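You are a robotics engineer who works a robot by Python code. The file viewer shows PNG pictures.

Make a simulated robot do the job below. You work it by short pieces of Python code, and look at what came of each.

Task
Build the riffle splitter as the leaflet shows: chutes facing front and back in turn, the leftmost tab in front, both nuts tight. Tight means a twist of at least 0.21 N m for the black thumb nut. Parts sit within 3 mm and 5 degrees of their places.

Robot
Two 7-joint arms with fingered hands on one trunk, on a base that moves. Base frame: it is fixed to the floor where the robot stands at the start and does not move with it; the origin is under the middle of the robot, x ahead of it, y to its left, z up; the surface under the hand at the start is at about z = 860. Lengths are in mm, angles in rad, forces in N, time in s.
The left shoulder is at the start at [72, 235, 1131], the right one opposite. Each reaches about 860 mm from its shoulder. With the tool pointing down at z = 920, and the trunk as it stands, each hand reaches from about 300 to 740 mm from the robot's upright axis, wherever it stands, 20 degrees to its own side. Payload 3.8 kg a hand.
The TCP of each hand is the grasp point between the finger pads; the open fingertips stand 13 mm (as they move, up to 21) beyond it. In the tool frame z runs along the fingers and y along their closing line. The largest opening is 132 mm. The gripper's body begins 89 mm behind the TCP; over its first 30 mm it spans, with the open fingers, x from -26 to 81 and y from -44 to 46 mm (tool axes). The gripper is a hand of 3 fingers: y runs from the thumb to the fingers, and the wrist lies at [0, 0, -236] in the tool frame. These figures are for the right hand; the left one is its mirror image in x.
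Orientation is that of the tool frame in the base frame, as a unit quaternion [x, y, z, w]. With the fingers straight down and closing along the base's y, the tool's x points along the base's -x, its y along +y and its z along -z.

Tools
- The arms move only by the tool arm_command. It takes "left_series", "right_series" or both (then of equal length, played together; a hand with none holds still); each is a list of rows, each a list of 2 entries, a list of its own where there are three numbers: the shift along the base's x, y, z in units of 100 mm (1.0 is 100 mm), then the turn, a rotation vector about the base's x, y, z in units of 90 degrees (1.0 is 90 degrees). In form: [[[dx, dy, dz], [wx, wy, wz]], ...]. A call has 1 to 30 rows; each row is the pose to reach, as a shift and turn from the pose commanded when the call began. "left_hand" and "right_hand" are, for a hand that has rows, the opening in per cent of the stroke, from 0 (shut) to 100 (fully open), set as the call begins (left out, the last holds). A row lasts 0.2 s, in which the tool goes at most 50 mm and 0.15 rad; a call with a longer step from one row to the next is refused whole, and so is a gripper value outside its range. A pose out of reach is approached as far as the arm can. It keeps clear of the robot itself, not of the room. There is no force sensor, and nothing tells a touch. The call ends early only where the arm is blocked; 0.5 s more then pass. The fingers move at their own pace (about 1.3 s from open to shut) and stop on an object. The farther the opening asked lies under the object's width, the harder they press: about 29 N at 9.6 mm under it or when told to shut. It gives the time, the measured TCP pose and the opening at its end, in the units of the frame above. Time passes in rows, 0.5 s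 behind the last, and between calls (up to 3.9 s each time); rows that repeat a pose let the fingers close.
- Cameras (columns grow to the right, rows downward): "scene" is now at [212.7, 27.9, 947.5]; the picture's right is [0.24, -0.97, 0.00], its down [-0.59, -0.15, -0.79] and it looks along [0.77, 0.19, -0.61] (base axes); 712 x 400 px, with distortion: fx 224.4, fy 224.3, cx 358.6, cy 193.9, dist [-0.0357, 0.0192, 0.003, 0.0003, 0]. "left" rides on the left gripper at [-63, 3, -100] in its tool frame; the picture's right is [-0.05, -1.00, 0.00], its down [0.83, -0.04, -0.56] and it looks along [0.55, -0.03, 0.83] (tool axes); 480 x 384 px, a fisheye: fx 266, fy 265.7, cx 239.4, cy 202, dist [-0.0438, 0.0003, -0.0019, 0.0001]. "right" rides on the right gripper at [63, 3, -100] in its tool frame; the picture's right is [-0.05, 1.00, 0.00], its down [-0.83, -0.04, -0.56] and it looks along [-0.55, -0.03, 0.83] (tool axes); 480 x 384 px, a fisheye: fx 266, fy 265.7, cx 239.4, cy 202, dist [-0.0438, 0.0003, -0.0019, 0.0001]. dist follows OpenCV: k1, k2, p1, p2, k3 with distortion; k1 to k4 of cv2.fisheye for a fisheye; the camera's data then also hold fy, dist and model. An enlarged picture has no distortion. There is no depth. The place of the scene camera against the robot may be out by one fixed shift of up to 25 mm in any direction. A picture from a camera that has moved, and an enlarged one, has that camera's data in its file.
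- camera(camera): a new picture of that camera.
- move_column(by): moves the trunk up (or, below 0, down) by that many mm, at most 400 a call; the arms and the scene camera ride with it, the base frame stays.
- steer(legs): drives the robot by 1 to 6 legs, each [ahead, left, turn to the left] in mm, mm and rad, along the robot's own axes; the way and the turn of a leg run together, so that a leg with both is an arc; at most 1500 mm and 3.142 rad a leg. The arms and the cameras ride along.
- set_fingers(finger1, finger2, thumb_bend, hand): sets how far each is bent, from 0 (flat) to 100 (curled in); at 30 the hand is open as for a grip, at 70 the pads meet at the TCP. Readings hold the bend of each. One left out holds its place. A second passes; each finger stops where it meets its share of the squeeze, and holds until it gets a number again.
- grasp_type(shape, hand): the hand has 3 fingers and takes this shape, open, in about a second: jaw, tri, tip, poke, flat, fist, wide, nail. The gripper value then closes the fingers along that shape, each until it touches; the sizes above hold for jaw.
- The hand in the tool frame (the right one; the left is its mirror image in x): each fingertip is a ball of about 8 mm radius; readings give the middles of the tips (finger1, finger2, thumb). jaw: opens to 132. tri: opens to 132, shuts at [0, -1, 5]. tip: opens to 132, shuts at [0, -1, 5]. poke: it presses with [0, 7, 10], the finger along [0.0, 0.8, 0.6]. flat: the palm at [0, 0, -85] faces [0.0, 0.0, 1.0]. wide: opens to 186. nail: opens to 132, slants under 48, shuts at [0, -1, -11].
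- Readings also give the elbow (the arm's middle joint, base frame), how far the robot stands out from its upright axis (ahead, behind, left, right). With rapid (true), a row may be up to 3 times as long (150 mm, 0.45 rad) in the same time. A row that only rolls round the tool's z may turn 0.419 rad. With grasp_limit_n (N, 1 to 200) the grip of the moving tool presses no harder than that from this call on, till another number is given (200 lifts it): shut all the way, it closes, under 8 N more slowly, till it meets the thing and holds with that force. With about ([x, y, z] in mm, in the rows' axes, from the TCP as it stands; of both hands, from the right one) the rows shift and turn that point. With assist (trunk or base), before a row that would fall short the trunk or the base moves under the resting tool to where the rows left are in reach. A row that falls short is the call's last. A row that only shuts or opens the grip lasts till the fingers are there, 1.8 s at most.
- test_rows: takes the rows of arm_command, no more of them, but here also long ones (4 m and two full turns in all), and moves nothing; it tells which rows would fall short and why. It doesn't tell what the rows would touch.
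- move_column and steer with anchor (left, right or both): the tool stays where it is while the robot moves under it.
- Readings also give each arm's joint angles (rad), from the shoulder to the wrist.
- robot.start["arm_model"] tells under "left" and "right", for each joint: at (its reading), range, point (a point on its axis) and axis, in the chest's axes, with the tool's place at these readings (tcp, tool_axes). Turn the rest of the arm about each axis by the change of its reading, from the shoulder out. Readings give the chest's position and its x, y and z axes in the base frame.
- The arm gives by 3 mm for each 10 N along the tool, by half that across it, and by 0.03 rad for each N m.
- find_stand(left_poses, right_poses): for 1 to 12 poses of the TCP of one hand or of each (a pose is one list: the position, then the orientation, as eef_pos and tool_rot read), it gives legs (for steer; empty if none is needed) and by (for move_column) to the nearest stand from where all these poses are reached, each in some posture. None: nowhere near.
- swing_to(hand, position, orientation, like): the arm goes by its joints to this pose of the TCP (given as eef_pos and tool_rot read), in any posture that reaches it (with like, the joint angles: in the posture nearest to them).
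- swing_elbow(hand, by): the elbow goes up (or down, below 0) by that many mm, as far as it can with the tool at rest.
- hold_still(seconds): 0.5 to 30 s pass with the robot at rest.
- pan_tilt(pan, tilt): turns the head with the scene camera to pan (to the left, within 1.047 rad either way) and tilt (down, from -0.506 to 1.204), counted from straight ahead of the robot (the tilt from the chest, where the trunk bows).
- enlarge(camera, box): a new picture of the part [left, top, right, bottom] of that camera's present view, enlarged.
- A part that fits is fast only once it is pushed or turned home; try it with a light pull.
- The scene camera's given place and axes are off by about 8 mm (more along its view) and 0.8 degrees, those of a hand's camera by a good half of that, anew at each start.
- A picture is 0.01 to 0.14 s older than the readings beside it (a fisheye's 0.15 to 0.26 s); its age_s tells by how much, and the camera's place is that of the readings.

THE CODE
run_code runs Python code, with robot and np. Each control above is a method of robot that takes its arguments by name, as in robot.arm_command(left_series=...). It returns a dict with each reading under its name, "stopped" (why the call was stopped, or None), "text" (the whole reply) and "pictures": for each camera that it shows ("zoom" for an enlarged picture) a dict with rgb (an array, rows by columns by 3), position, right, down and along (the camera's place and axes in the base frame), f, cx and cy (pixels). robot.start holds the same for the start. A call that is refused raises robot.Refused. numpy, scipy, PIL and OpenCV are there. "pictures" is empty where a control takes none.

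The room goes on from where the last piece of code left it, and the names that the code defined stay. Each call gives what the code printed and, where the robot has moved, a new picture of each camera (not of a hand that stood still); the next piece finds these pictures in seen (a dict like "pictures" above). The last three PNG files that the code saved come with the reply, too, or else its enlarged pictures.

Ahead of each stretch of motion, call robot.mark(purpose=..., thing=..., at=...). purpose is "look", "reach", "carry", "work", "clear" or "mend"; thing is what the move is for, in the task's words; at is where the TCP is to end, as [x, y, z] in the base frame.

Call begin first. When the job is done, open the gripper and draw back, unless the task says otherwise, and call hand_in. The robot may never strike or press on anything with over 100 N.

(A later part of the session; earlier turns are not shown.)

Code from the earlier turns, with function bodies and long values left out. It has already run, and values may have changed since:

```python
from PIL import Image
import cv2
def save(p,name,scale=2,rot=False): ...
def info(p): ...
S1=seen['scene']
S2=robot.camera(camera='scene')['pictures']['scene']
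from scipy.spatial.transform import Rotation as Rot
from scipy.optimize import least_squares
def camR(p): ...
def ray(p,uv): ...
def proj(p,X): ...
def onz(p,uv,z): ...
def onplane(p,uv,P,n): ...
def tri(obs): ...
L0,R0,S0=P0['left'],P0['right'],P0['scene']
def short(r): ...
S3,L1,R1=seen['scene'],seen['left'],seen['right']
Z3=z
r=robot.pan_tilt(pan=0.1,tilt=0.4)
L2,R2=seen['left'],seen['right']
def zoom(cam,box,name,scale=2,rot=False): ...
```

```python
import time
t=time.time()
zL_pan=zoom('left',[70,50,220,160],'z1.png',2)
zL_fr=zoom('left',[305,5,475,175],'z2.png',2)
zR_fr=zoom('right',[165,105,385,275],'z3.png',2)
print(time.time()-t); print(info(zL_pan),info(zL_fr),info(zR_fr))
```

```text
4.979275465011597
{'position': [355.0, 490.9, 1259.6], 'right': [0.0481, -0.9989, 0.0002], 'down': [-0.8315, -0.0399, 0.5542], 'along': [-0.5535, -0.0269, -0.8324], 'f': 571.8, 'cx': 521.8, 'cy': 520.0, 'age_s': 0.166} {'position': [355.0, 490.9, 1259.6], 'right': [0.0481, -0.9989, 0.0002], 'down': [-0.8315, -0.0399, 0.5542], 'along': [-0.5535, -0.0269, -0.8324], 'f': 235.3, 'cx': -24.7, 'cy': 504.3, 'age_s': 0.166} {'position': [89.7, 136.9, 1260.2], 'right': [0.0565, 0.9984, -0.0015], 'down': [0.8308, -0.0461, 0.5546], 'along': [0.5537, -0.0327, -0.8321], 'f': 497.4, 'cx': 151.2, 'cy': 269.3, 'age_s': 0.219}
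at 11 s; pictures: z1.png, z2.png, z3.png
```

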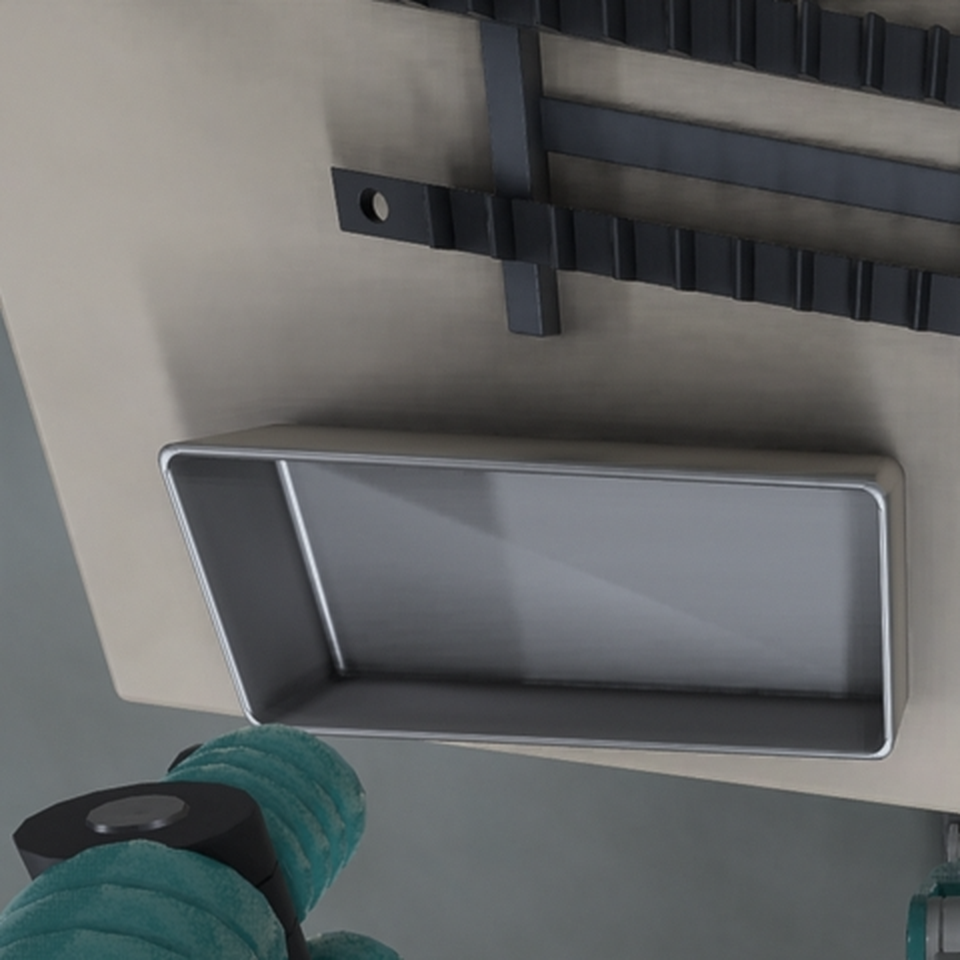

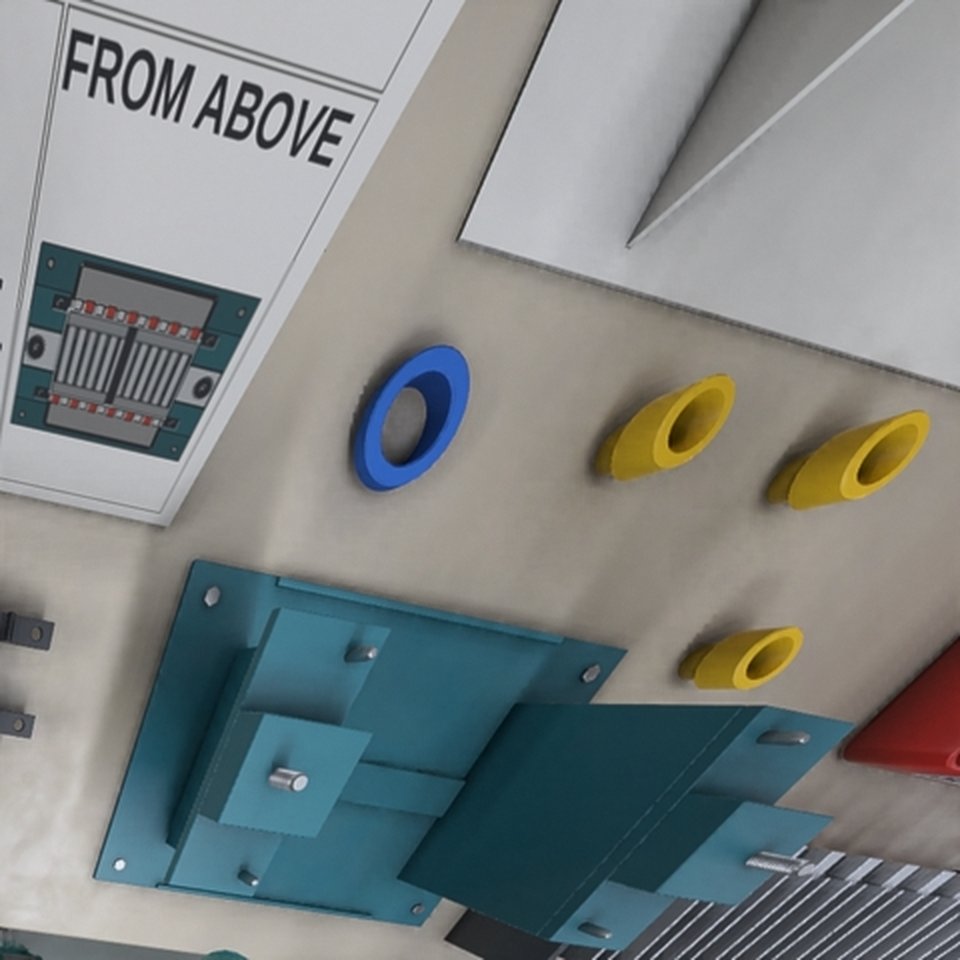

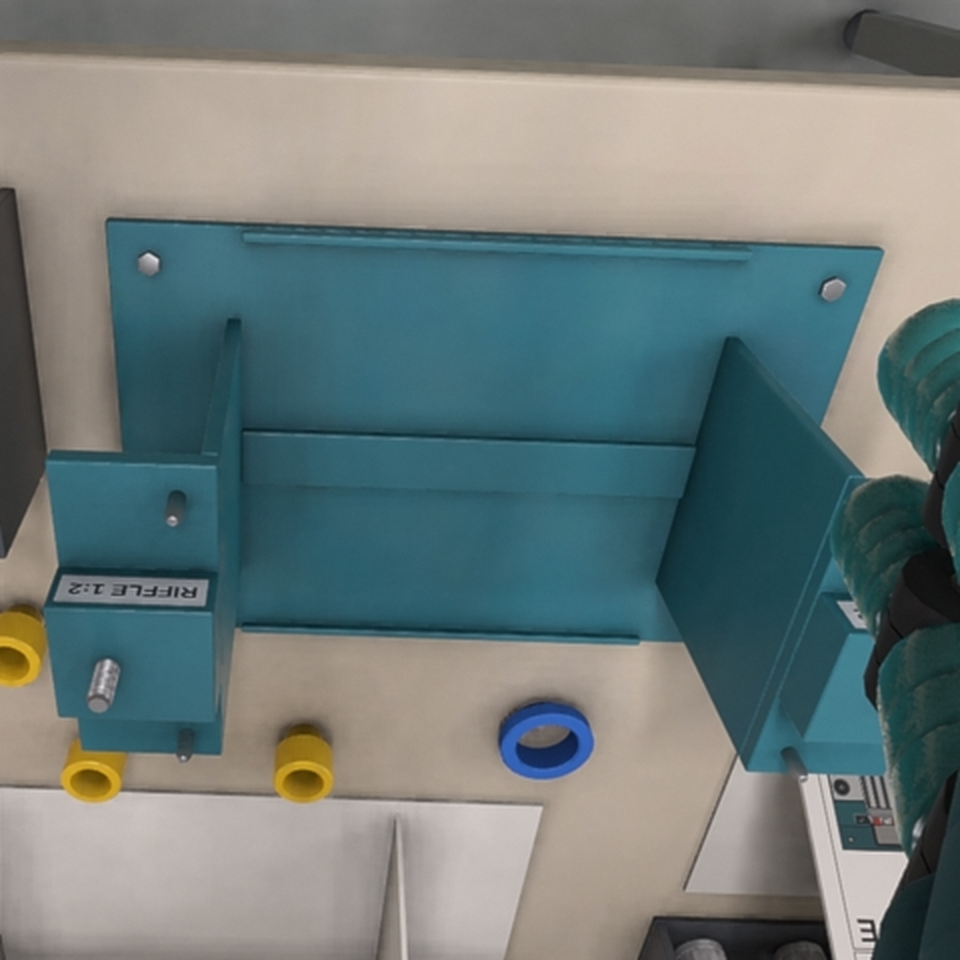

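```python
def tool_T(r,h):
    return np.array(r[h+'_eef_pos'],float), Rot.from_quat(r[h+'_tool_rot']).as_matrix()
rr=robot.camera(camera='left'); print([k for k in rr.keys()])
def tips_world(r,h):
    p,R=tool_T(r,h); return np.array(r[h+'_fingertips'])@R.T+p
RS2=r
def draw_tips(z,r,h,scale=2,rad=8):
    im=cv2.resize(np.ascontiguousarray(z['rgb']),None,fx=scale,fy=scale,interpolation=cv2.INTER_CUBIC)
    for c in tips_world(r,h):
        v=c-z['position']; d=np.linalg.norm(v); v/=d
        a=np.cross(v,[1,0.1,0]); a/=np.linalg.norm(a); b=np.cross(v,a)
        pts=[c+rad*(a*np.cos(t)+b*np.sin(t)) for t in np.linspace(0,2*np.pi,40)]
        for uv in proj(z,pts): cv2.circle(im,(int((uv[0]+.5)*scale),int((uv[1]+.5)*scale)),1,(255,0,0),-1)
    return im
tz={}
ims=[]
for h,boxes in (('left',[[55,130,135,210],[345,155,425,235]]),('right',[[345,135,425,215],[60,160,140,240]])):
    row=[]
    for i,b in enumerate(boxes):
        z=robot.enlarge(camera=h,box=b)['pictures']['zoom']; tz[h,i]=z
        row.append(draw_tips(z,r,h,1))
    ims.append(np.hstack(row))
Image.fromarray(np.vstack(ims)).save('z1.png')
zS_fr=zoom('scene',[425,110,712,330],'z2.png',2)
zS_pan=zoom('scene',[105,185,400,305],'z3.png',2)
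```

```text
['stopped', 'text', 'taken', 'pictures']
at 11 s; pictures: z1.png, z2.png, z3.png
```

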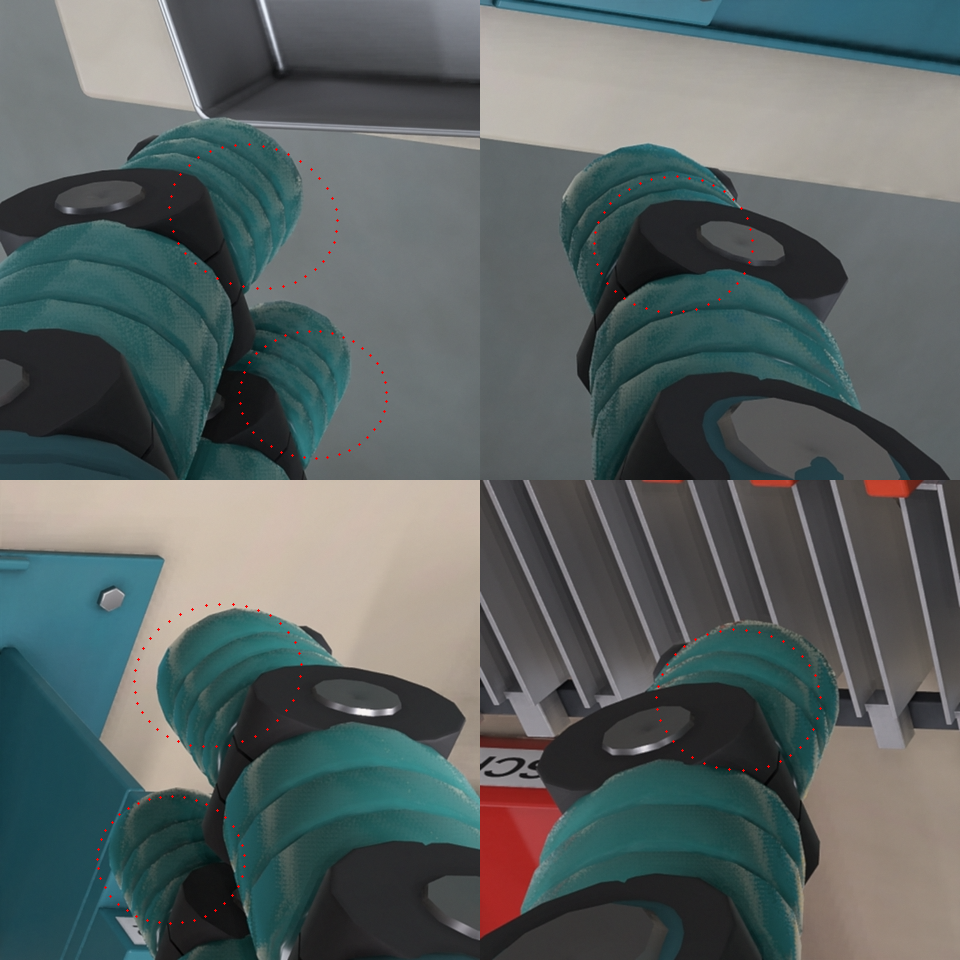

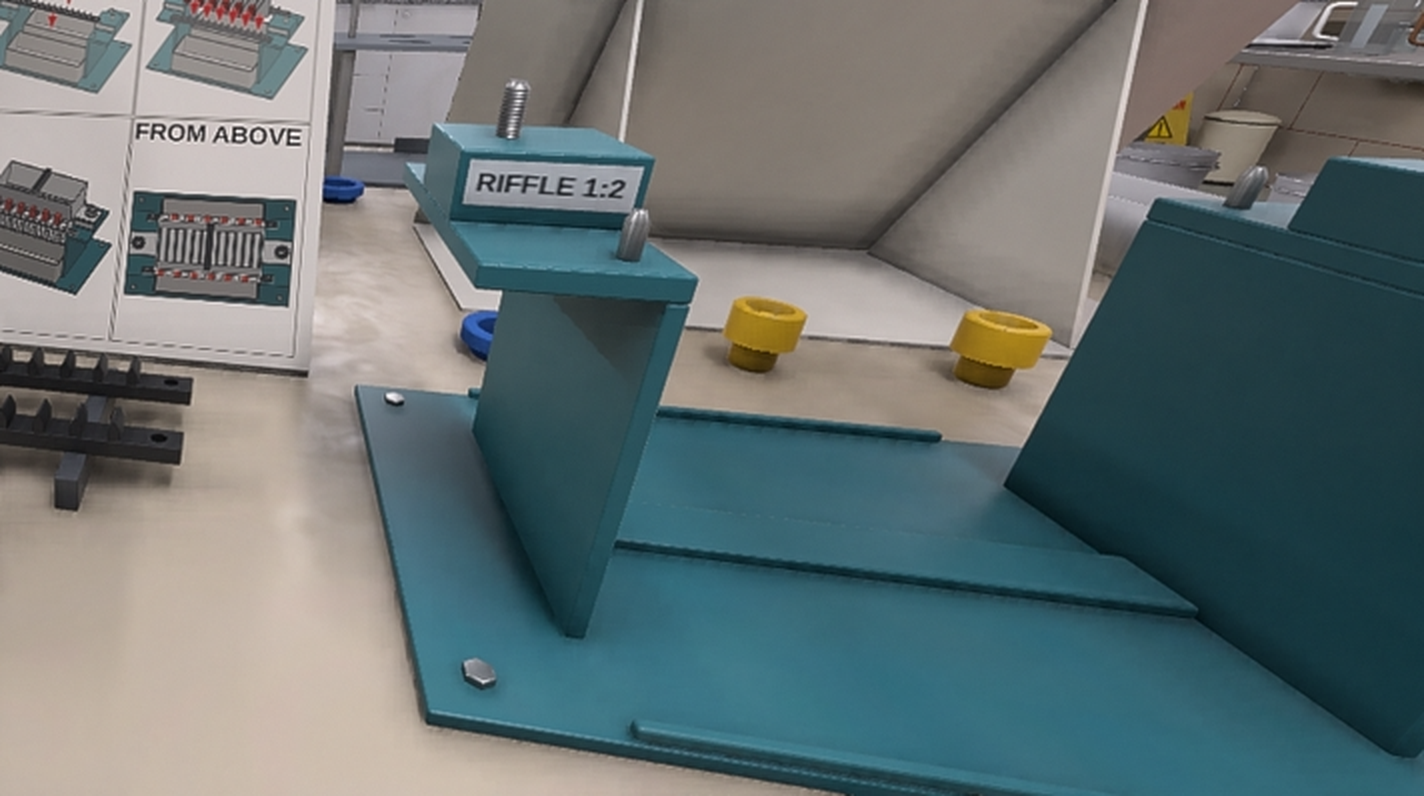

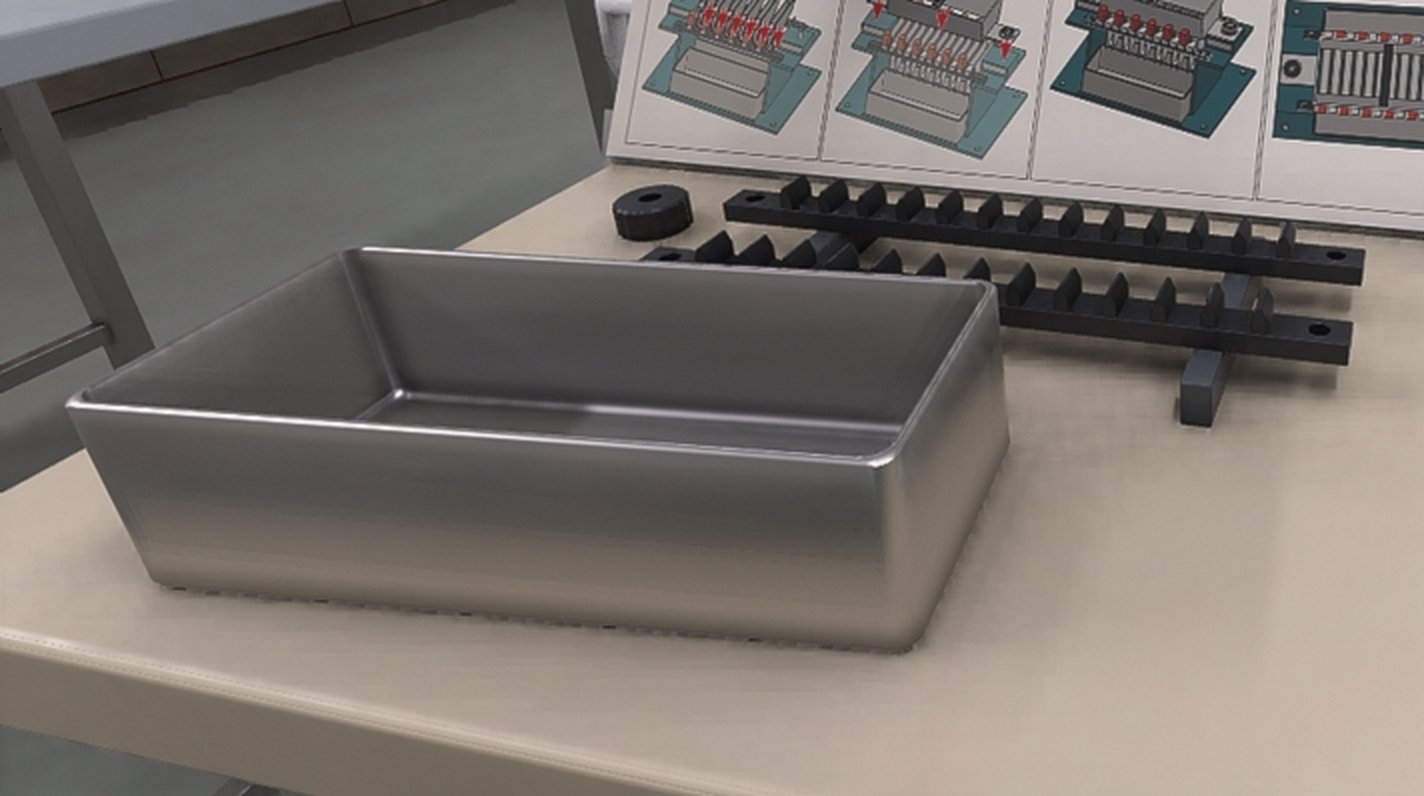

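```python
VIEWS={}  # name -> dict(pic, cam, pose(group id), stand)
OBS=[]    # (view, landmark, uv, sigma)
def addview(name,p,cam,grp,stand): VIEWS[name]=dict(p={k:v for k,v in p.items()},cam=cam,grp=grp,stand=stand)
def addobs(name,d,scale=1,sig=0.7,rot=False):
    p=VIEWS[name]['p']; H,W=p['rgb'].shape[:2]
    for k,(U,V) in d.items():
        u=(U+.5)/scale-.5; v=(V+.5)/scale-.5
        if rot: u=W-1-u; v=H-1-v
        OBS[:]=[o for o in OBS if not (o[0]==name and o[1]==k)]
        OBS.append((name,k,np.array([u,v]),sig))
for n,p,c,g,s in [('L0',L0,'left','L0',0),('L1',L1,'left','L1',0),('R0',R0,'right','R0',0),('R1',R1,'right','R1',0),('S0',S0,'scene','S0',0),('S1',S1,'scene','S1',0),('S2',S2,'scene','S2',0),('Z3',Z3,'scene','S3',0),
   ('zL_fr',zL_fr,'left','L2',1),('zL_pan',zL_pan,'left','L2',1),('zR_fr',zR_fr,'right','R2',1),('zS_fr',zS_fr,'scene','S4',1),('zS_pan',zS_pan,'scene','S4',1),('L2',L2,'left','L2',1),('R2',R2,'right','R2',1)]: addview(n,p,c,g,s)
addobs('zR_fr',dict(bNR=(149,264),bNL=(833,289),cNR=(107,220),cNL=(883,249),pNR=(172,520),pFR=(184,757),pFL=(803,778),sR=(98,703),y2=(90,779),y3=(303,778),blue=(547,745),brd=(543,806)),2)
addobs('zL_fr',dict(bFL=(211,596),bFR=(591,673),bNL=(119,864),bNR=(418,909),cFL=(195,561),cFR=(627,651),cNL=(95,877),pFL=(373,651),pNL=(255,881),pFR=(808,738),pNR=(610,936),sL=(300,782),sR=(807,868),y3=(694,422),y2=(884,456),y1=(768,657),blue=(417,418),brd=(459,239)),2,1.0)
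addobs('L0',dict(bFL=(66,425),bFR=(624,491),bNR=(570,744),y3=(447,243),y2=(806,287),y1=(826,513),blue=(145,261),cFR=(670,456),cFL=(46,392),pFR=(535,845),brd=(141,113)),2.5)
addobs('L1',dict(bFL=(215,308),bFR=(614,342),y3=(512,182),y2=(716,205),y1=(742,347),blue=(306,191),pFR=(559,505),sR=(589,627),cFL=(200,285),cFR=(642,319),brd=(305,95)),2.5)
addobs('R1',dict(bFR=(138,634),y1=(202,612),cFR=(161,620),y2=(101,498)),2.5,1.0,True)
addobs('R0',dict(y1=(42,474)),2.5,1.0,True)
addobs('S1',dict(sR=(436,350),y1=(796,706),y2=(728,603)),2,1.0)
addobs('S2',dict(sR=(1367,352),pNR=(1098,570),pNL=(503,427),sL=(583,378),pFL=(673,421),blue=(840,592),bNL=(412,706),brd=(873,581)),2,1.0)
addobs('Z3',dict(sL=(461,456),pNL=(220,695),pFL=(724,552)),2,1.0)
addobs('S0',dict(bFR=(784,278),y2=(907,169),cFR=(830,276)),2,1.0)
addobs('zS_fr',dict(sL=(517,82),pNL=(640,211),pNR=(1259,168),bNL=(478,671),bFL=(394,398),y3=(769,306),y2=(1005,322),cNL=(427,712),cFL=(356,386)),2,1.0)
CAL={c:np.zeros(6) for c in ('left','right','scene')}; CAL['shift']=np.zeros(3)
def corr(p,cam,cal=None,dv=None,ds=None):
    cal=CAL if cal is None else cal
    R=camR(p); u,_,vt=np.linalg.svd(R); R=u@vt
    c=cal[cam]; pos=np.array(p['position'],float)+R@c[:3]; R2=R@Rot.from_rotvec(c[3:]).as_matrix()
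    if cam=='scene': pos=pos+cal['shift']
    if dv is not None: pos=pos+dv[:3]; R2=Rot.from_rotvec(dv[3:]).as_matrix()@R2
    if ds is not None:
        Rz=Rot.from_rotvec([0,0,ds[2]]).as_matrix(); c0=np.array([300,200,0.]); pos=Rz@(pos-c0)+c0+[ds[0],ds[1],0]; R2=Rz@R2
    q=dict(p); q['position']=pos; q['right'],q['down'],q['along']=R2[:,0],R2[:,1],R2[:,2]; return q
LM={}
TOOLOBS=[]  # (pic, cam, world point, uv, sigma)
def BA(sig_stand=1.0,verbose=True,extra=None):
    names=sorted({o[1] for o in OBS if sum(1 for q in OBS if q[1]==o[1])>=2})
    obs=[o for o in OBS if o[1] in names]
    for n in names:
        if n not in LM: LM[n]=tri([(corr(VIEWS[o[0]]['p'],VIEWS[o[0]]['cam']),o[2]) for o in obs if o[1]==n])[0]
    grps=sorted({VIEWS[o[0]]['grp'] for o in obs}); stands=sorted({VIEWS[o[0]]['stand'] for o in obs})
    byv={}
    for o in obs: byv.setdefault(o[0],[]).append(o)
    x0=np.r_[CAL['left'],CAL['right'],CAL['scene'],CAL['shift'],np.zeros(6*len(grps)),np.zeros(3*len(stands)),np.concatenate([LM[n] for n in names])]
    def unpack(x):
        cal={'left':x[:6],'right':x[6:12],'scene':x[12:18],'shift':x[18:21]}; i=21
        dv={g:x[i+6*j:i+6*j+6] for j,g in enumerate(grps)}; i+=6*len(grps)
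        ds={g:x[i+3*j:i+3*j+3] for j,g in enumerate(stands)}; i+=3*len(stands)
        return cal,dv,ds,{n:x[i+3*j:i+3*j+3] for j,n in enumerate(names)}
    def res(x,detail=False):
        cal,dv,ds,lm=unpack(x); out=[]; det=[]
        for vn,os_ in byv.items():
            V=VIEWS[vn]; q=corr(V['p'],V['cam'],cal,dv[V['grp']],ds[V['stand']])
            uv=np.atleast_2d(proj(q,[lm[o[1]] for o in os_])); e=uv-np.array([o[2] for o in os_])
            out.append((e/np.array([o[3] for o in os_])[:,None]).ravel())
            if detail: det+=[(vn,o[1],ee) for o,ee in zip(os_,e)]
        for p,cam,X,uv,sg in TOOLOBS:
            e=proj(corr(p,cam,cal),X)-uv; out.append(e/sg)
            if detail: det.append(('tool',cam,e/sg))
        if detail: return det
        for c,(a,b) in (('left',(3,0.006)),('right',(3,0.006)),('scene',(6,0.01))): out+= [cal[c][:3]/a,cal[c][3:]/b]
        out.append(cal['shift']/12)
        for g in grps: out+=[dv[g][:3]/0.4,dv[g][3:]/0.001]
        for s in stands: out.append(ds[s]/np.array([sig_stand,sig_stand,sig_stand/1000]))
        if extra: out.append(extra(lm))
        return np.concatenate(out)
    s=least_squares(res,x0,loss='soft_l1',f_scale=2,x_scale='jac')
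    cal,dv,ds,lm=unpack(s.x); CAL.update({k:v.copy() for k,v in cal.items()}); LM.update({k:v.copy() for k,v in lm.items()})
    global DV,DS; DV,DS=dv,ds
    if verbose:
        cov=np.sqrt(np.diag(np.linalg.pinv(s.jac.T@s.jac)))
        for j,c in enumerate(('left','right','scene')): print(c,cal[c][:3],cal[c][3:]*1000,'+-',cov[6*j:6*j+3],cov[6*j+3:6*j+6]*1000)
        print('shift',cal['shift'],'stands',{k:(v*[1,1,1000]).round(1).tolist() for k,v in ds.items()})
        det=res(s.x,True); print('rms',np.sqrt(np.mean([e@e for _,_,e in det])),'big',[(a,b,e.round(1).tolist()) for a,b,e in det if np.hypot(*e)>1.8])
    return s
s=BA(3)
for n in sorted(LM): print(n,LM[n])
```

```text
left [2.8 2.1 1.5] [-9.   7.2 -1.6] +- [2.7 2.4 2.4] [3.4 2.6 3.3]
right [3.1 2.1 0.7] [  5.4 -11.2  -6.5] +- [2.7 2.4 2.3] [3.5 4.1 3.5]
scene [-3.4  0.7 -9.1] [-2.8 -3.9 -5.2] +- [2.4 3.2 1.1] [3.6 4.3 2.2]
shift [ 2.1  1.3 -7.1] stands {0: [-1.0, 0.6, -0.5], 1: [1.0, -0.6, 0.5]}
rms 12.488450997333969 big [('zR_fr', 'pNR', [16.7, 43.4]), ('zL_fr', 'pNR', [13.8, -44.5]), ('R1', 'bFR', [1.9, 0.4]), ('R1', 'y1', [3.5, 0.4]), ('R1', 'cFR', [2.1, 0.6]), ('R1', 'y2', [-35.0, -1.6]), ('zS_fr', 'pNL', [-0.4, -1.8]), ('zS_fr', 'pNR', [71.1, 45.7]), ('zS_fr', 'y2', [-2.2, -2.1])]
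bFL [411.5 322.6 865.2]
bFR [385.9  48.3 865.8]
bNL [241.1 338.8 866.2]
bNR [216.3  64.4 868.3]
blue [487.5 241.3 872. ]
brd [549.3 246.8 858.8]
cFL [428.3 336.8 861.1]
cFR [400.4  30.7 862.1]
cNL [227.3 356.7 862.1]
pFL [ 377.4  302.6 1000.7]
pFR [ 355.8   75.6 1002.8]
pNL [ 273.5  311.  1001.9]
pNR [300.2  89.  986.1]
sL [ 327.   327.9 1027.7]
sR [ 303.7   58.9 1028.7]
y1 [398.2 -26.3 893.1]
y2 [481.4  -0.9 893.1]
y3 [487.7 109.9 891.5]
at 11 s; pictures: none, as the robot has not moved
```

```python
def rename(v,a,b):
    for i,o in enumerate(OBS):
        if o[0]==v and o[1]==a: OBS[i]=(o[0],b,o[2],o[3])
rename('zS_fr','pNR','pFR'); rename('R1','y2','y3'); del LM['pNR']
s=BA(2)
for n in sorted(LM): print(n,LM[n])
def showcorr(items,name):
    ims=[]
    for z,r_,h in items: ims.append(draw_tips(corr(z,h),r_,h,1))
    Image.fromarray(np.vstack([np.hstack(ims[:2]),np.hstack(ims[2:])])).save(name)
showcorr([(tz['left',0],RS2,'left'),(tz['left',1],RS2,'left'),(tz['right',0],RS2,'right'),(tz['right',1],RS2,'right')],'z1.png')
```

```text
left [2.7 2.5 0.3] [-5.3  3.5 -0.5] +- [2.6 2.4 2.2] [3.2 2.3 3. ]
right [2.6 0.9 1.2] [ 0.4 -4.5 -0.9] +- [2.6 2.3 2.3] [3.2 3.5 3.1]
scene [ -0.3  -4.3 -10.6] [-4.4 -6.5 -6.4] +- [2.1 3.1 1. ] [3.3 3.6 2. ]
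shift [  4.6   4.7 -10.4] stands {0: [-1.7, 1.1, 0.6], 1: [1.7, -1.1, -0.6]}
rms 0.7734123551864609 big [('R1', 'y1', [2.5, -0.0]), ('R1', 'y3', [2.4, -0.0])]
bFL [413.3 323.7 867.6]
bFR [387.1  50.2 867.6]
bNL [243.3 339.9 868.4]
bNR [217.6  66.6 868.7]
blue [488.8 242.3 874.4]
brd [550.5 247.7 861.6]
cFL [430.1 337.8 863.5]
cFR [401.6  32.8 863.9]
cNL [229.5 357.8 865.3]
pFL [ 379.   303.1 1002.4]
pFR [ 356.3   76.9 1003.2]
pNL [ 275.8  312.4 1003.2]
pNR [ 253.7   86.9 1003.8]
sL [ 329.2  329.2 1029.2]
sR [ 303.4   60.1 1030. ]
y1 [398.9 -24.4 894.1]
y2 [482.2   1.  894.1]
y3 [488.8 111.4 893. ]
at 11 s; pictures: z1.png
```

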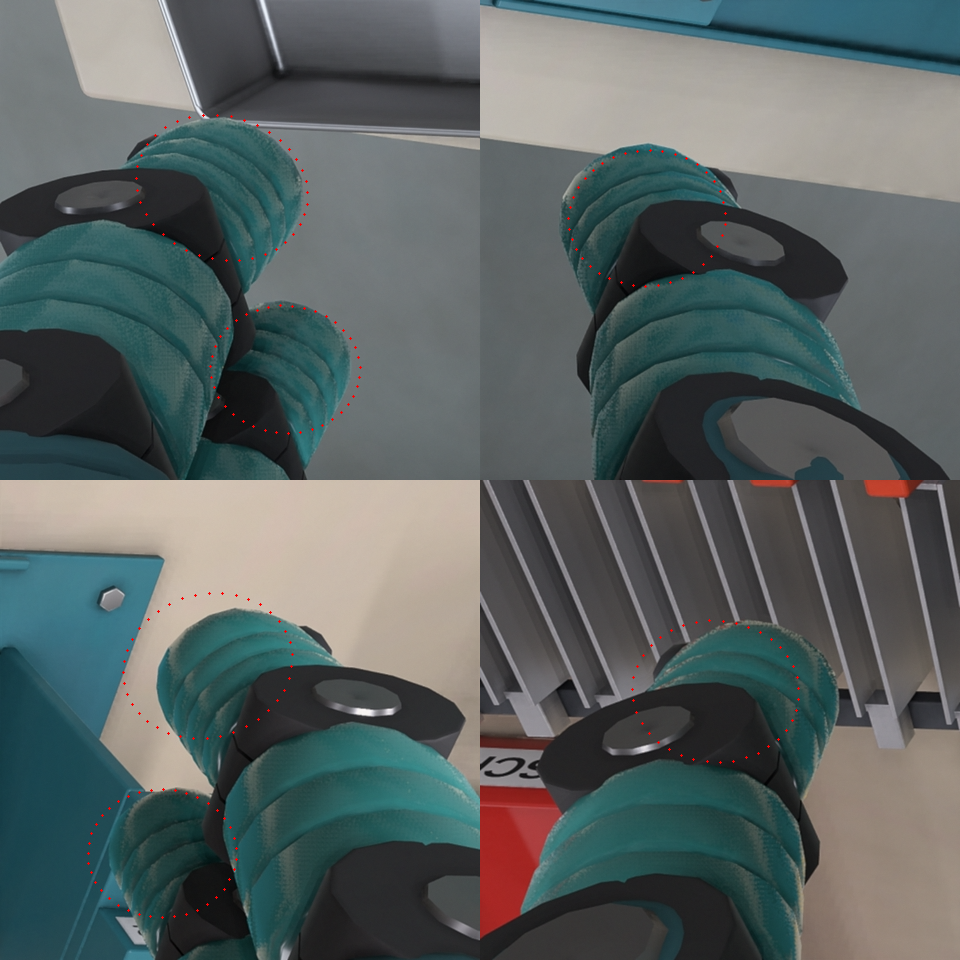

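```python
def addtip(z,r_,h,tp,uv,sg=7):
    p,R=tool_T(r_,h); TOOLOBS.append((z,h,p+R@np.array(tp,float),np.array(uv,float),sg))
TOOLOBS.clear()
addtip(tz['left',0],RS2,'left',[-12,73.8,5.2],(218,190)); addtip(tz['left',0],RS2,'left',[12,73.8,5.2],(277,365)); addtip(tz['left',1],RS2,'left',[0,-74.6,4.1],(160,212))
addtip(tz['right',0],RS2,'right',[12,73.8,5.2],(241,200)); addtip(tz['right',0],RS2,'right',[-12,73.8,5.2],(183,371)); addtip(tz['right',1],RS2,'right',[0,-74.6,4.1],(275,211))
# pan rim (outer corners, sharp-corner extrapolation) and others
addobs('zL_pan',dict(hNL=(375,205)),2)
zL_comb=zoom('left',[75,0,300,90],'z1.png',2.5); addview('zL_comb',zL_comb,'left','L2',1)
s=BA(2)
for n in sorted(LM): print(n,LM[n])
def V(name): 
    v=VIEWS[name]; return corr(v['p'],v['cam'],None,DV.get(v['grp']),DS.get(v['stand']))
def px(U,Vv,scale=2): return ((U+.5)/scale-.5,(Vv+.5)/scale-.5)
for nm,a,b in [('FL',(161,447),(347,248)),('FR',(889,481),(996,282)),('NR',(893,757),(888,465)),('NL',(249,724),(68,403))]:
    print(nm,tri([(V('zL_pan'),px(*a)),(V('zS_pan'),px(*b))]))
```

```text
left [3.2 2.7 0.5] [-5.8  4.9 -0.2] +- [0.6 0.6 0.7] [3.1 2.  2.2]
right [-1.4  0.2  0.6] [ 0.4 -3.  -2.6] +- [0.7 0.7 0.7] [2.9 2.7 2.5]
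scene [ -0.2  -3.8 -10. ] [-4.3 -7.3 -7.3] +- [2.1 3.1 0.9] [3.2 3.  2. ]
shift [  2.2   3.2 -10.6] stands {0: [-1.2, 0.0, 0.9], 1: [1.2, -0.0, -0.9]}
rms 0.8128985690489479 big [('R1', 'y1', [2.7, 0.0]), ('R1', 'y3', [2.5, 0.1])]
bFL [412.7 322.8 865.9]
bFR [386.6  47.9 866.2]
bNL [242.  339.  866.6]
bNR [216.4  64.3 867.6]
blue [488.7 241.1 872.9]
brd [550.6 246.6 860. ]
cFL [429.6 337.  861.8]
cFR [401.2  30.4 862.4]
cNL [228.1 356.9 863.3]
pFL [ 378.4  302.2 1001.3]
pFR [ 355.6   74.9 1002.4]
pNL [ 274.6  311.4 1002. ]
pNR [ 252.6   84.7 1002.9]
sL [ 328.3  328.3 1028.1]
sR [ 302.6   57.9 1029.3]
y1 [398.5 -27.1 892.9]
y2 [482.2  -1.4 892.9]
y3 [488.8 109.6 891.6]
FL (array([302.2, 723.6, 912.3]), [0.1, 0.1])
FR (array([303.5, 527.2, 912.5]), [0.8, 0.8])
NR (array([225.1, 527.2, 913. ]), [0.0, 0.0])
NL (array([226.5, 724.3, 912.4]), [1.0, 1.0])
at 11 s; pictures: z1.png
```

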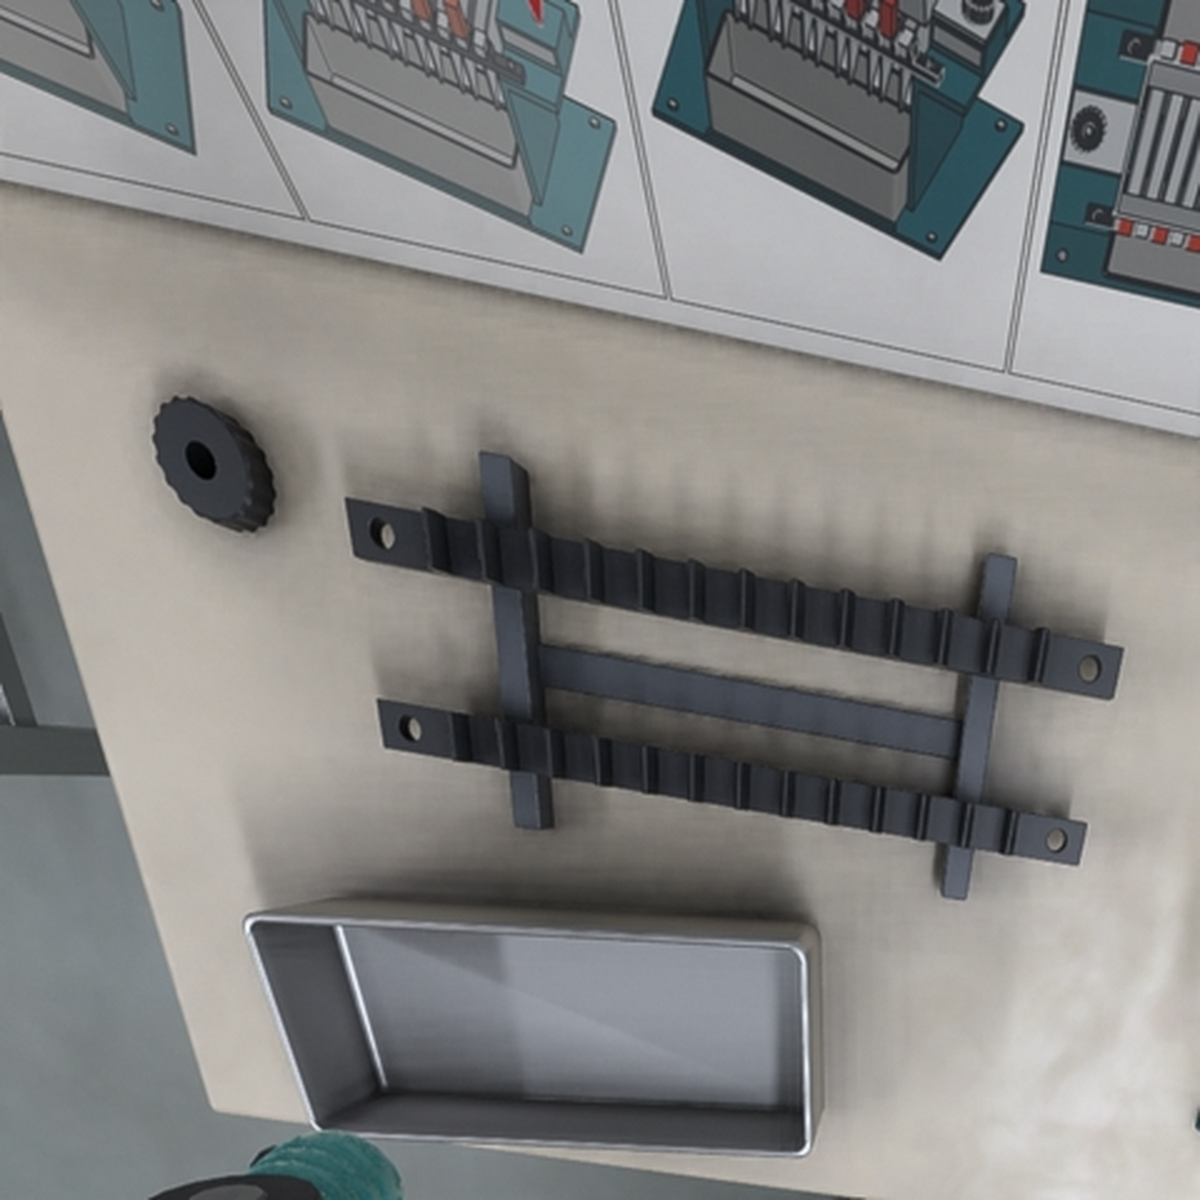

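```python
def setframe():
    global FO,FR_,FYAW
    P=np.array([LM[k] for k in ('bFL','bFR','bNL','bNR','pFL','pFR','pNL','pNR','sL','sR')])
    FO=np.r_[P[:,:2].mean(0),0]
    d=sum(LM[a][:2]-LM[b][:2] for a,b in (('bFL','bFR'),('bNL','bNR'),('pFL','pFR'),('pNL','pNR'),('sL','sR')))
    FYAW=-np.arctan2(d[0],d[1]); FR_=Rot.from_rotvec([0,0,FYAW]).as_matrix()
setframe(); print(FO,np.degrees(FYAW))
def toF(X): return (np.array(X)-FO)@FR_
def fromF(X): return np.array(X,float)@FR_.T+FO
for k in sorted(LM): print(k,toF(LM[k]),end='; ')
print()
A=V('zR_fr'); B=V('zS_fr'); C=V('zL_fr')
for nm,uv,z in [('wallR near inner foot',(241,320),863),('wallR near outer foot',(228,320),863),('wallL near inner foot',(725,338),863),('wallL near outer',(739,338),863),('wallL far inner',(656,582),863),
  ('rib near R top',(244,433),866),('rib near L top',(695,447),866),('rib far R top',(244,484),866),('rib far L',(683,497),866),
  ('lipN R',(243,243),866),('lipN L',(750,262),866),('lipN R out',(243,233),866),('lipF R',(242,626),866),('lipF L',(639,638),866),('lipF L out',(639,645),866),
  ('shelfR near outer',(48,463),988),('shelfR near inner',(217,467),988),('shelfR far inner',(222,754),988),('block R top near outer',(44,606),1010),('block R top near inner',(212,611),1010),('block far inner',(215,722),1010)]:
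    print(nm,toF(onz(A,px(*uv),z)))
print('rib near R top',toF(tri([(A,px(244,433)),(B,px(1197,609))])[0]), 'lipN L',toF(tri([(A,px(750,262)),(B,px(637,722))])[0]),'lipF R',toF(tri([(A,px(242,629)),(B,px(940,434))])[0]))
print('wallL near inner foot',toF(tri([(A,px(725,338)),(B,px(584,637))])[0]),'wallL outer',toF(tri([(A,px(739,338)),(B,px(566,635))])[0]))
print('shelfL near inner top',toF(tri([(C,px(261,897)),(B,px(697,278))])[0]),'near outer',toF(tri([(C,px(172,885)),(B,px(478,262))])[0]))
print('blockL near inner top',toF(tri([(C,px(317,836)),(B,px(655,157))])[0]),'near outer',toF(tri([(C,px(217,822)),(B,px(462,153))])[0]))
D=V('zL_comb'); E=V('zS_pan')
for nm,a,b in [('holeFL',(383,533),(752,199)),('holeFR',(1090,668),(1336,256)),('holeNR',(1057,839),(1320,329)),('holeNL',(410,728),(668,258)),('nut',(201,459),(651,197)),('endNR near',(1080,864),(1350,343)),('endNR far',(1087,824),(1352,322)),('tooth',(1042,660),(1290,223))]:
    print(nm,tri([(D,px(*a,2.5)),(E,px(*b))]))
```

```text
[315.  193.3   0. ] -5.486130285188305
bFL [ 84.9 138.2 865.9]; bFR [  85.2 -137.9  866.2]; bNL [-86.5 138.  866.6]; bNR [ -85.8 -137.9  867.6]; blue [168.3  64.2 872.9]; brd [229.5  75.6 860. ]; cFL [100.3 154.  861.8]; cFR [ 101.4 -153.9  862.4]; cNL [-102.1  154.5  863.3]; pFL [  52.7  114.4 1001.3]; pFR [  51.8 -114.  1002.4]; pNL [ -51.4  113.6 1002. ]; pNR [ -51.7 -114.1 1002.9]; sL [   0.3  135.7 1028.1]; sR [   0.6 -136.  1029.3]; y1 [ 104.2 -211.4  892.9]; y2 [ 185.1 -177.9  892.9]; y3 [181.  -66.7 891.6]; 
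wallR near inner foot [ -61.9 -101.5  863. ]
wallR near outer foot [ -61.6 -107.   863. ]
wallL near inner foot [-62.3 102.1 863. ]
wallL near outer [-62.5 108.  863. ]
wallL far inner [ 64.9 103.  863. ]
rib near R top [-10.5 -99.8 866. ]
rib near L top [-11.9 101.5 866. ]
rib far R top [ 15.8 -99.7 866. ]
rib far L [ 14.2 102.6 866. ]
lipN R [ -95.1 -100.7  866. ]
lipN L [-95.7 101.9 866. ]
lipN R out [ -99.1 -100.7  866. ]
lipF R [  99.  -100.2  866. ]
lipF L [ 97.9 101.2 866. ]
lipF L out [102.5 102.3 866. ]
shelfR near outer [ -61.4 -154.6  988. ]
shelfR near inner [ -62.2 -101.7  988. ]
shelfR far inner [  64. -101.  988.]
block R top near outer [ -22.  -155.1 1010. ]
block R top near inner [ -22.3 -102.  1010. ]
block far inner [  25.9 -101.5 1010. ]
rib near R top [ -12.9 -100.1  868.9] lipN L [-97.6  99.8 869. ] lipF R [  98.3 -100.5  868. ]
wallL near inner foot [-63.5 100.8 865.2] wallL outer [-64.  106.4 865.6]
shelfL near inner top [-62.4  98.8 988.7] near outer [-63.6 153.7 988.9]
blockL near inner top [ -22.5  100.6 1010.9] near outer [ -23.6  154.2 1009.8]
holeFL (array([409.3, 661. , 881. ]), [0.3, 0.3])
holeFR (array([387.6, 433.3, 881.1]), [0.2, 0.2])
holeNR (array([338.1, 437.9, 881.7]), [0.3, 0.3])
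holeNL (array([359.5, 665.6, 881.5]), [0.1, 0.1])
nut (array([425.2, 716. , 871.7]), [0.5, 0.5])
endNR near (array([330.6, 428.5, 882.1]), [0.2, 0.2])
endNR far (array([343.2, 427.8, 881.8]), [0.1, 0.1])
tooth (array([387.8, 450.4, 893.1]), [0.7, 0.7])
at 11 s; pictures: none, as the robot has not moved
```

```python
A=V('zL_pan')
for nm,uv in [('far',(300,447)),('far',(800,475)),('right',(890,550)),('right',(893,720)),('near',(800,757)),('near',(400,737)),('left',(172,510)),('left',(235,690))]: print(nm,onz(A,px(*uv),912.5),end='; ')
print()
LAST=dict(RS2)
def upd(r):
    LAST.update({k:v for k,v in r.items() if k not in('pictures',)}); return r
def pose(h): return tool_T(LAST,h)
DOWN=Rot.from_quat([0,1,0,0]).as_matrix()
def Rz(a): return Rot.from_rotvec([0,0,np.radians(a)]).as_matrix()
def Rx(a): return Rot.from_rotvec([np.radians(a),0,0]).as_matrix()
def Ry(a): return Rot.from_rotvec([0,np.radians(a),0]).as_matrix()
def yawof(R): 
    M=R@DOWN.T; return np.degrees(np.arctan2(M[1,0]-M[0,1],M[0,0]+M[1,1]))
def tiltof(R): return np.degrees(np.array([R[0,2],R[1,2]]))
def dense(p0,R0,wps,blend):
    # wps: list of (pos,R); returns dense poses, corners rounded
    P=[np.array(p0,float)]+[np.array(w[0],float) for w in wps]; Rs=[R0]
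    for w in wps: Rs.append(Rs[-1] if w[1] is None else w[1])
    rv=[np.zeros(3)]
    for R in Rs[1:]:
        v=Rot.from_matrix(R@R0.T).as_rotvec(); n=np.linalg.norm(v)
        if n>1e-6:
            alt=v*(n-2*np.pi)/n
            if np.linalg.norm(alt-rv[-1])<np.linalg.norm(v-rv[-1]): v=alt
        rv.append(v)
    Q=[np.r_[p,v] for p,v in zip(P,rv)]; out=[Q[0]]
    bl=blend if hasattr(blend,'__len__') else [blend]*len(Q)
    def L(a,b): return max(np.linalg.norm(a[:3]-b[:3]),np.linalg.norm(a[3:]-b[3:])*330,1e-6)
    for i in range(1,len(Q)):
        if i<len(Q)-1 and bl[i-1]>0:
            a=Q[i]+(Q[i-1]-Q[i])*min(0.5,bl[i-1]/L(Q[i-1],Q[i])); b=Q[i]+(Q[i+1]-Q[i])*min(0.5,bl[i-1]/L(Q[i+1],Q[i]))
            s=out[-1]; out+=[s+(a-s)*t for t in np.linspace(0,1,30)[1:]]
            out+=[(1-t)**2*a+2*t*(1-t)*Q[i]+t*t*b for t in np.linspace(0,1,30)[1:]]
        else:
            s=out[-1]; out+=[s+(Q[i]-s)*t for t in np.linspace(0,1,30)[1:]]
    return np.array(out)
def plan(h,wps,step=40,blend=40,rstep=0.135,n=None,p0=None,R0=None,ramp=1.5):
    if p0 is None: p0,R0=pose(h)
    D=dense(p0,R0,wps,blend); d=np.diff(D,axis=0)
    c=np.r_[0,np.cumsum(np.maximum(np.linalg.norm(d[:,:3],axis=1)/step,np.linalg.norm(d[:,3:],axis=1)/rstep)+1e-9)]
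    T=c[-1]; N=n or max(1,int(np.ceil(T+min(ramp,T))))
    ta=min(max(N-T,1e-3),N/2,max(ramp,N*0.3)); vm=T/(N-ta)
    t=np.arange(1,N+1.)
    s=np.where(t<ta,0.5*vm/ta*t*t,np.where(t>N-ta,T-0.5*vm/ta*(N-t)**2,vm*(t-ta/2)))
    X=np.array([np.interp(s,c,D[:,k]) for k in range(6)]).T
    return [[((x[:3]-p0)/100).round(5).tolist(),(x[3:]/(np.pi/2)).round(5).tolist()] for x in X]
def rep(r,hs=('left','right')):
    s=f"t={r.get('time_s')} "
    for h in hs:
        p,R=tool_T(r,h); s+=f"{h}: {p} yaw {yawof(R):.2f} tilt {tiltof(R).round(2).tolist()} open {r[h+'_opening']} | "
    s+=f"base {r['robot x, y, heading']} chest {r['chest position']} stopped {r['stopped']}"
    known=set(robot.start.keys())
    ex={k:v for k,v in r.items() if k not in known and 'joints allow' not in k}
    ls=[l for l in r['text'].split('\n') if not any(l.startswith(k+':') for k in r.keys())]
    print(s,ex if ex else '',ls if ls else '')
def go(h,wps,grip=None,limit=None,hold=0,quiet=False,extra={},**kw):
    rows=plan(h,wps,**kw); rows+= [rows[-1]]*hold
    r=send(h,rows,grip,limit,extra)
    if not quiet: rep(r,(h,))
    return r
def send(h,rows,grip=None,limit=None,extra={}):
    off=None; r=None
    while rows:
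        part,rows=rows[:30],rows[30:]
        if off is not None:
            part=[[(np.array(a)-off[0]).tolist(),(( Rot.from_rotvec(np.array(b)*np.pi/2)*Rot.from_rotvec(off[1]*np.pi/2).inv()).as_rotvec()/(np.pi/2)).tolist()] for a,b in part]
            raise Exception('too long')
        a={h+'_series':part}; a.update(extra)
        if grip is not None: a[h+'_hand']=float(grip)
        if limit is not None: a['grasp_limit_n']=limit
        if rows: raise Exception('too many rows')
        r=upd(robot.arm_command(**a))
    return r
def test(h,wps,**kw):
    rows=plan(h,wps,**kw); r=robot.test_rows(**{h+'_series':rows[:30]}); print(len(rows),r['text']); return r
panA=np.array([264.3,625.6,0])
r=test('left',[([264.3,625.6,1010],Rz(90)@DOWN),([264.3,625.6,893],None)])
r=test('left',[([264.3,625.6,1010],Rz(-90)@DOWN),([264.3,625.6,893],None)])
```

```text
far [304.2 685.8 912.5]; far [304.  550.9 912.5]; right [285.9 526.6 912.5]; right [236.7 527.  912.5]; near [223.5 556.4 912.5]; near [223.9 680.  912.5]; left [286.5 726.2 912.5]; left [236.3 726.  912.5]; 
16 every row is in reach
left fingertips at the last pose, as now bent (base frame): [[190.0, 637.0, 889.0], [190.0, 613.0, 889.0], [339.0, 625.0, 890.0]]
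16 every row is in reach
left fingertips at the last pose, as now bent (base frame): [[338.0, 613.0, 889.0], [338.0, 637.0, 889.0], [189.0, 625.0, 890.0]]
at 11 s; pictures: scene
```

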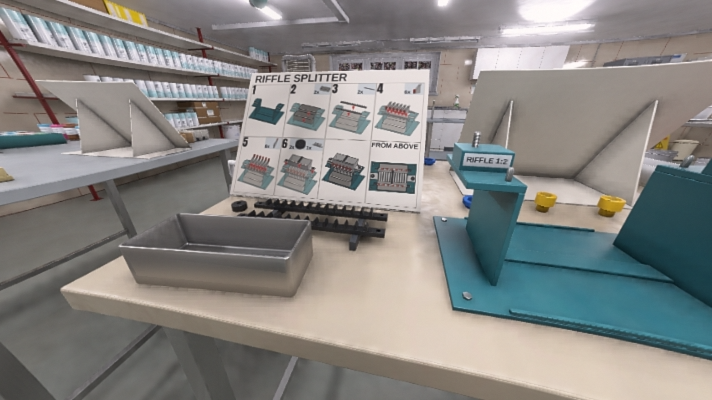

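```python
robot.mark(purpose="reach", thing="first pan", at=[264,626.4,897])
r=go('left',[([264,626.4,1020],Rz(90)@DOWN),([264,626.4,950],None)],grip=78,blend=60)
print(r['left_fingertips'],r['left_bend'],r['left_joint angles'],r['left_elbow'])
```

```text
t=14.8 left: [263.2 627.6 952.3] yaw 90.00 tilt [0.0, 0.16] open 101.7 | base [-175.3, 424.0, -0.005] chest [-195.2, 424.2, 1183.0] stopped None  
[[-11.4, 59.1, 4.6], [12.4, 59.3, 5.2], [0.2, -59.5, 5.1]] [39.0, 39.0, 39.0] [1.593, 1.141, -1.443, 1.874, -1.477, 1.384, 1.063] [94.8, 867.1, 1241.0]
at 15 s; pictures: scene, left
```

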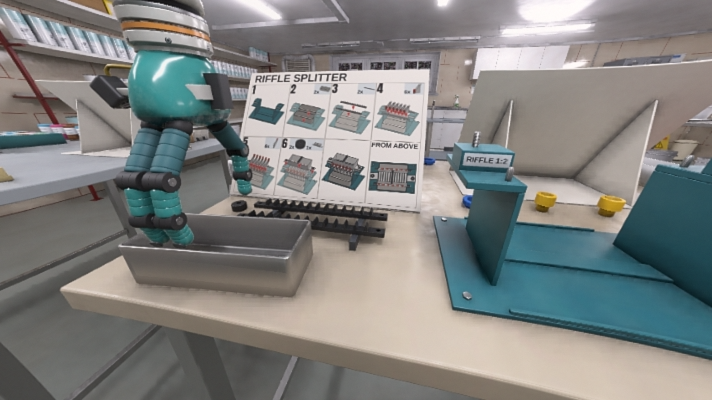

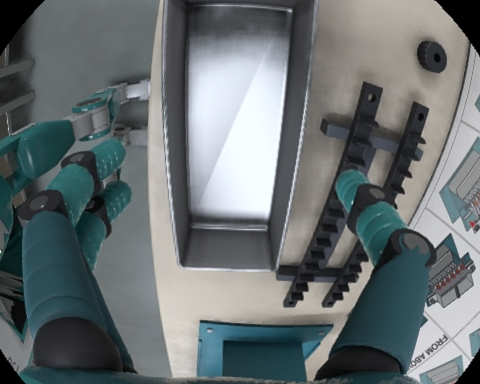

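```python
STAND=1; GRP={'left':'L3','right':'R2','scene':'S4'}
def raw(cam): return robot.camera(camera=cam)['pictures'][cam]
def CC(p,cam): return corr(p,cam,None,None,DS.get(STAND))
def polyline(im,p,pts,scale,col=(255,0,0),closed=False,n=8,th=1):
    pts=np.array(pts,float)
    if closed: pts=np.vstack([pts,pts[:1]])
    Q=np.vstack([a+(b-a)*np.linspace(0,1,n)[:,None] for a,b in zip(pts[:-1],pts[1:])])
    ok=((Q-p['position'])@p['along'])>5
    if ok.sum()<2: return
    uv=(proj(p,Q[ok])+.5)*scale-.5
    cv2.polylines(im,[np.round(np.clip(uv,-9000,9000)*16).astype(np.int32)],False,col,th,cv2.LINE_AA,4)
def mark(im,p,X,scale,col=(255,0,0),s=5):
    u,v=(proj(p,X)+.5)*scale-.5
    if abs(u)>9000 or abs(v)>9000: return
    for a,b in (((u-s,v),(u-2,v)),((u+2,v),(u+s,v)),((u,v-s),(u,v-2)),((u,v+2),(u,v+s))):
        cv2.line(im,(int(a[0]*16),int(a[1]*16)),(int(b[0]*16),int(b[1]*16)),col,1,cv2.LINE_AA,4)
def up(p,scale): return cv2.resize(np.ascontiguousarray(p['rgb']).astype(np.uint8),None,fx=scale,fy=scale,interpolation=cv2.INTER_CUBIC)
def boxfor(cam,pts,pad=8,minw=30,p=None):
    p=CC(raw(cam) if p is None else p,cam); uv=np.atleast_2d(proj(p,pts)); H,W=p['rgb'].shape[:2]
    lo=uv.min(0)-pad; hi=uv.max(0)+pad; c=(lo+hi)/2; w=np.maximum(hi-lo,minw)/2
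    b=[max(0,c[0]-w[0]),max(0,c[1]-w[1]),min(W-1,c[0]+w[0]),min(H-1,c[1]+w[1])]
    return [int(round(x)) for x in b]
def look(cam,pts,name,lines=(),marks=(),scale=2,pad=8,minw=30,box=None,reg=None,gamma=1.0):
    z=robot.enlarge(camera=cam,box=box or boxfor(cam,pts,pad,minw))['pictures']['zoom']
    if reg: addview(reg,z,cam,GRP[cam],STAND)
    q=CC(z,cam); im=up(z,scale)
    if gamma!=1: im=(255*(im/255.)**gamma).astype(np.uint8)
    for l in lines: polyline(im,q,l,scale)
    for m in marks: mark(im,q,m,scale,(255,255,0))
    if name: Image.fromarray(im).save(name)
    q['im']=im; return q
def rect(c,yaw,a,b,z):
    R=Rz(yaw); return [np.array([c[0],c[1],z])+R@np.array([sx*a/2,sy*b/2,0]) for sx,sy in ((1,1),(1,-1),(-1,-1),(-1,1),(1,1))]
rim=rect([263.9,626.4],0,80.4,199.3,912.5)
H0=dict(hFL=[409.3,661,881.3],hFR=[387.6,433.3,881.3],hNR=[338.1,437.9,881.3],hNL=[359.5,665.6,881.3],nutA=[425.2,716,871.7])
q=look('left',None,'z1.png',[rim],list(H0.values()),box=[130,0,470,320],reg='L3a',scale=2.5)
q=look('left',None,'z2.png',[rim],list(H0.values())+[LM[k] for k in ('bFL','bNL','cFL','cNL')],box=[165,220,345,350],reg='L3b',scale=2.5)
```

```text
at 15 s; pictures: z1.png, z2.png
```

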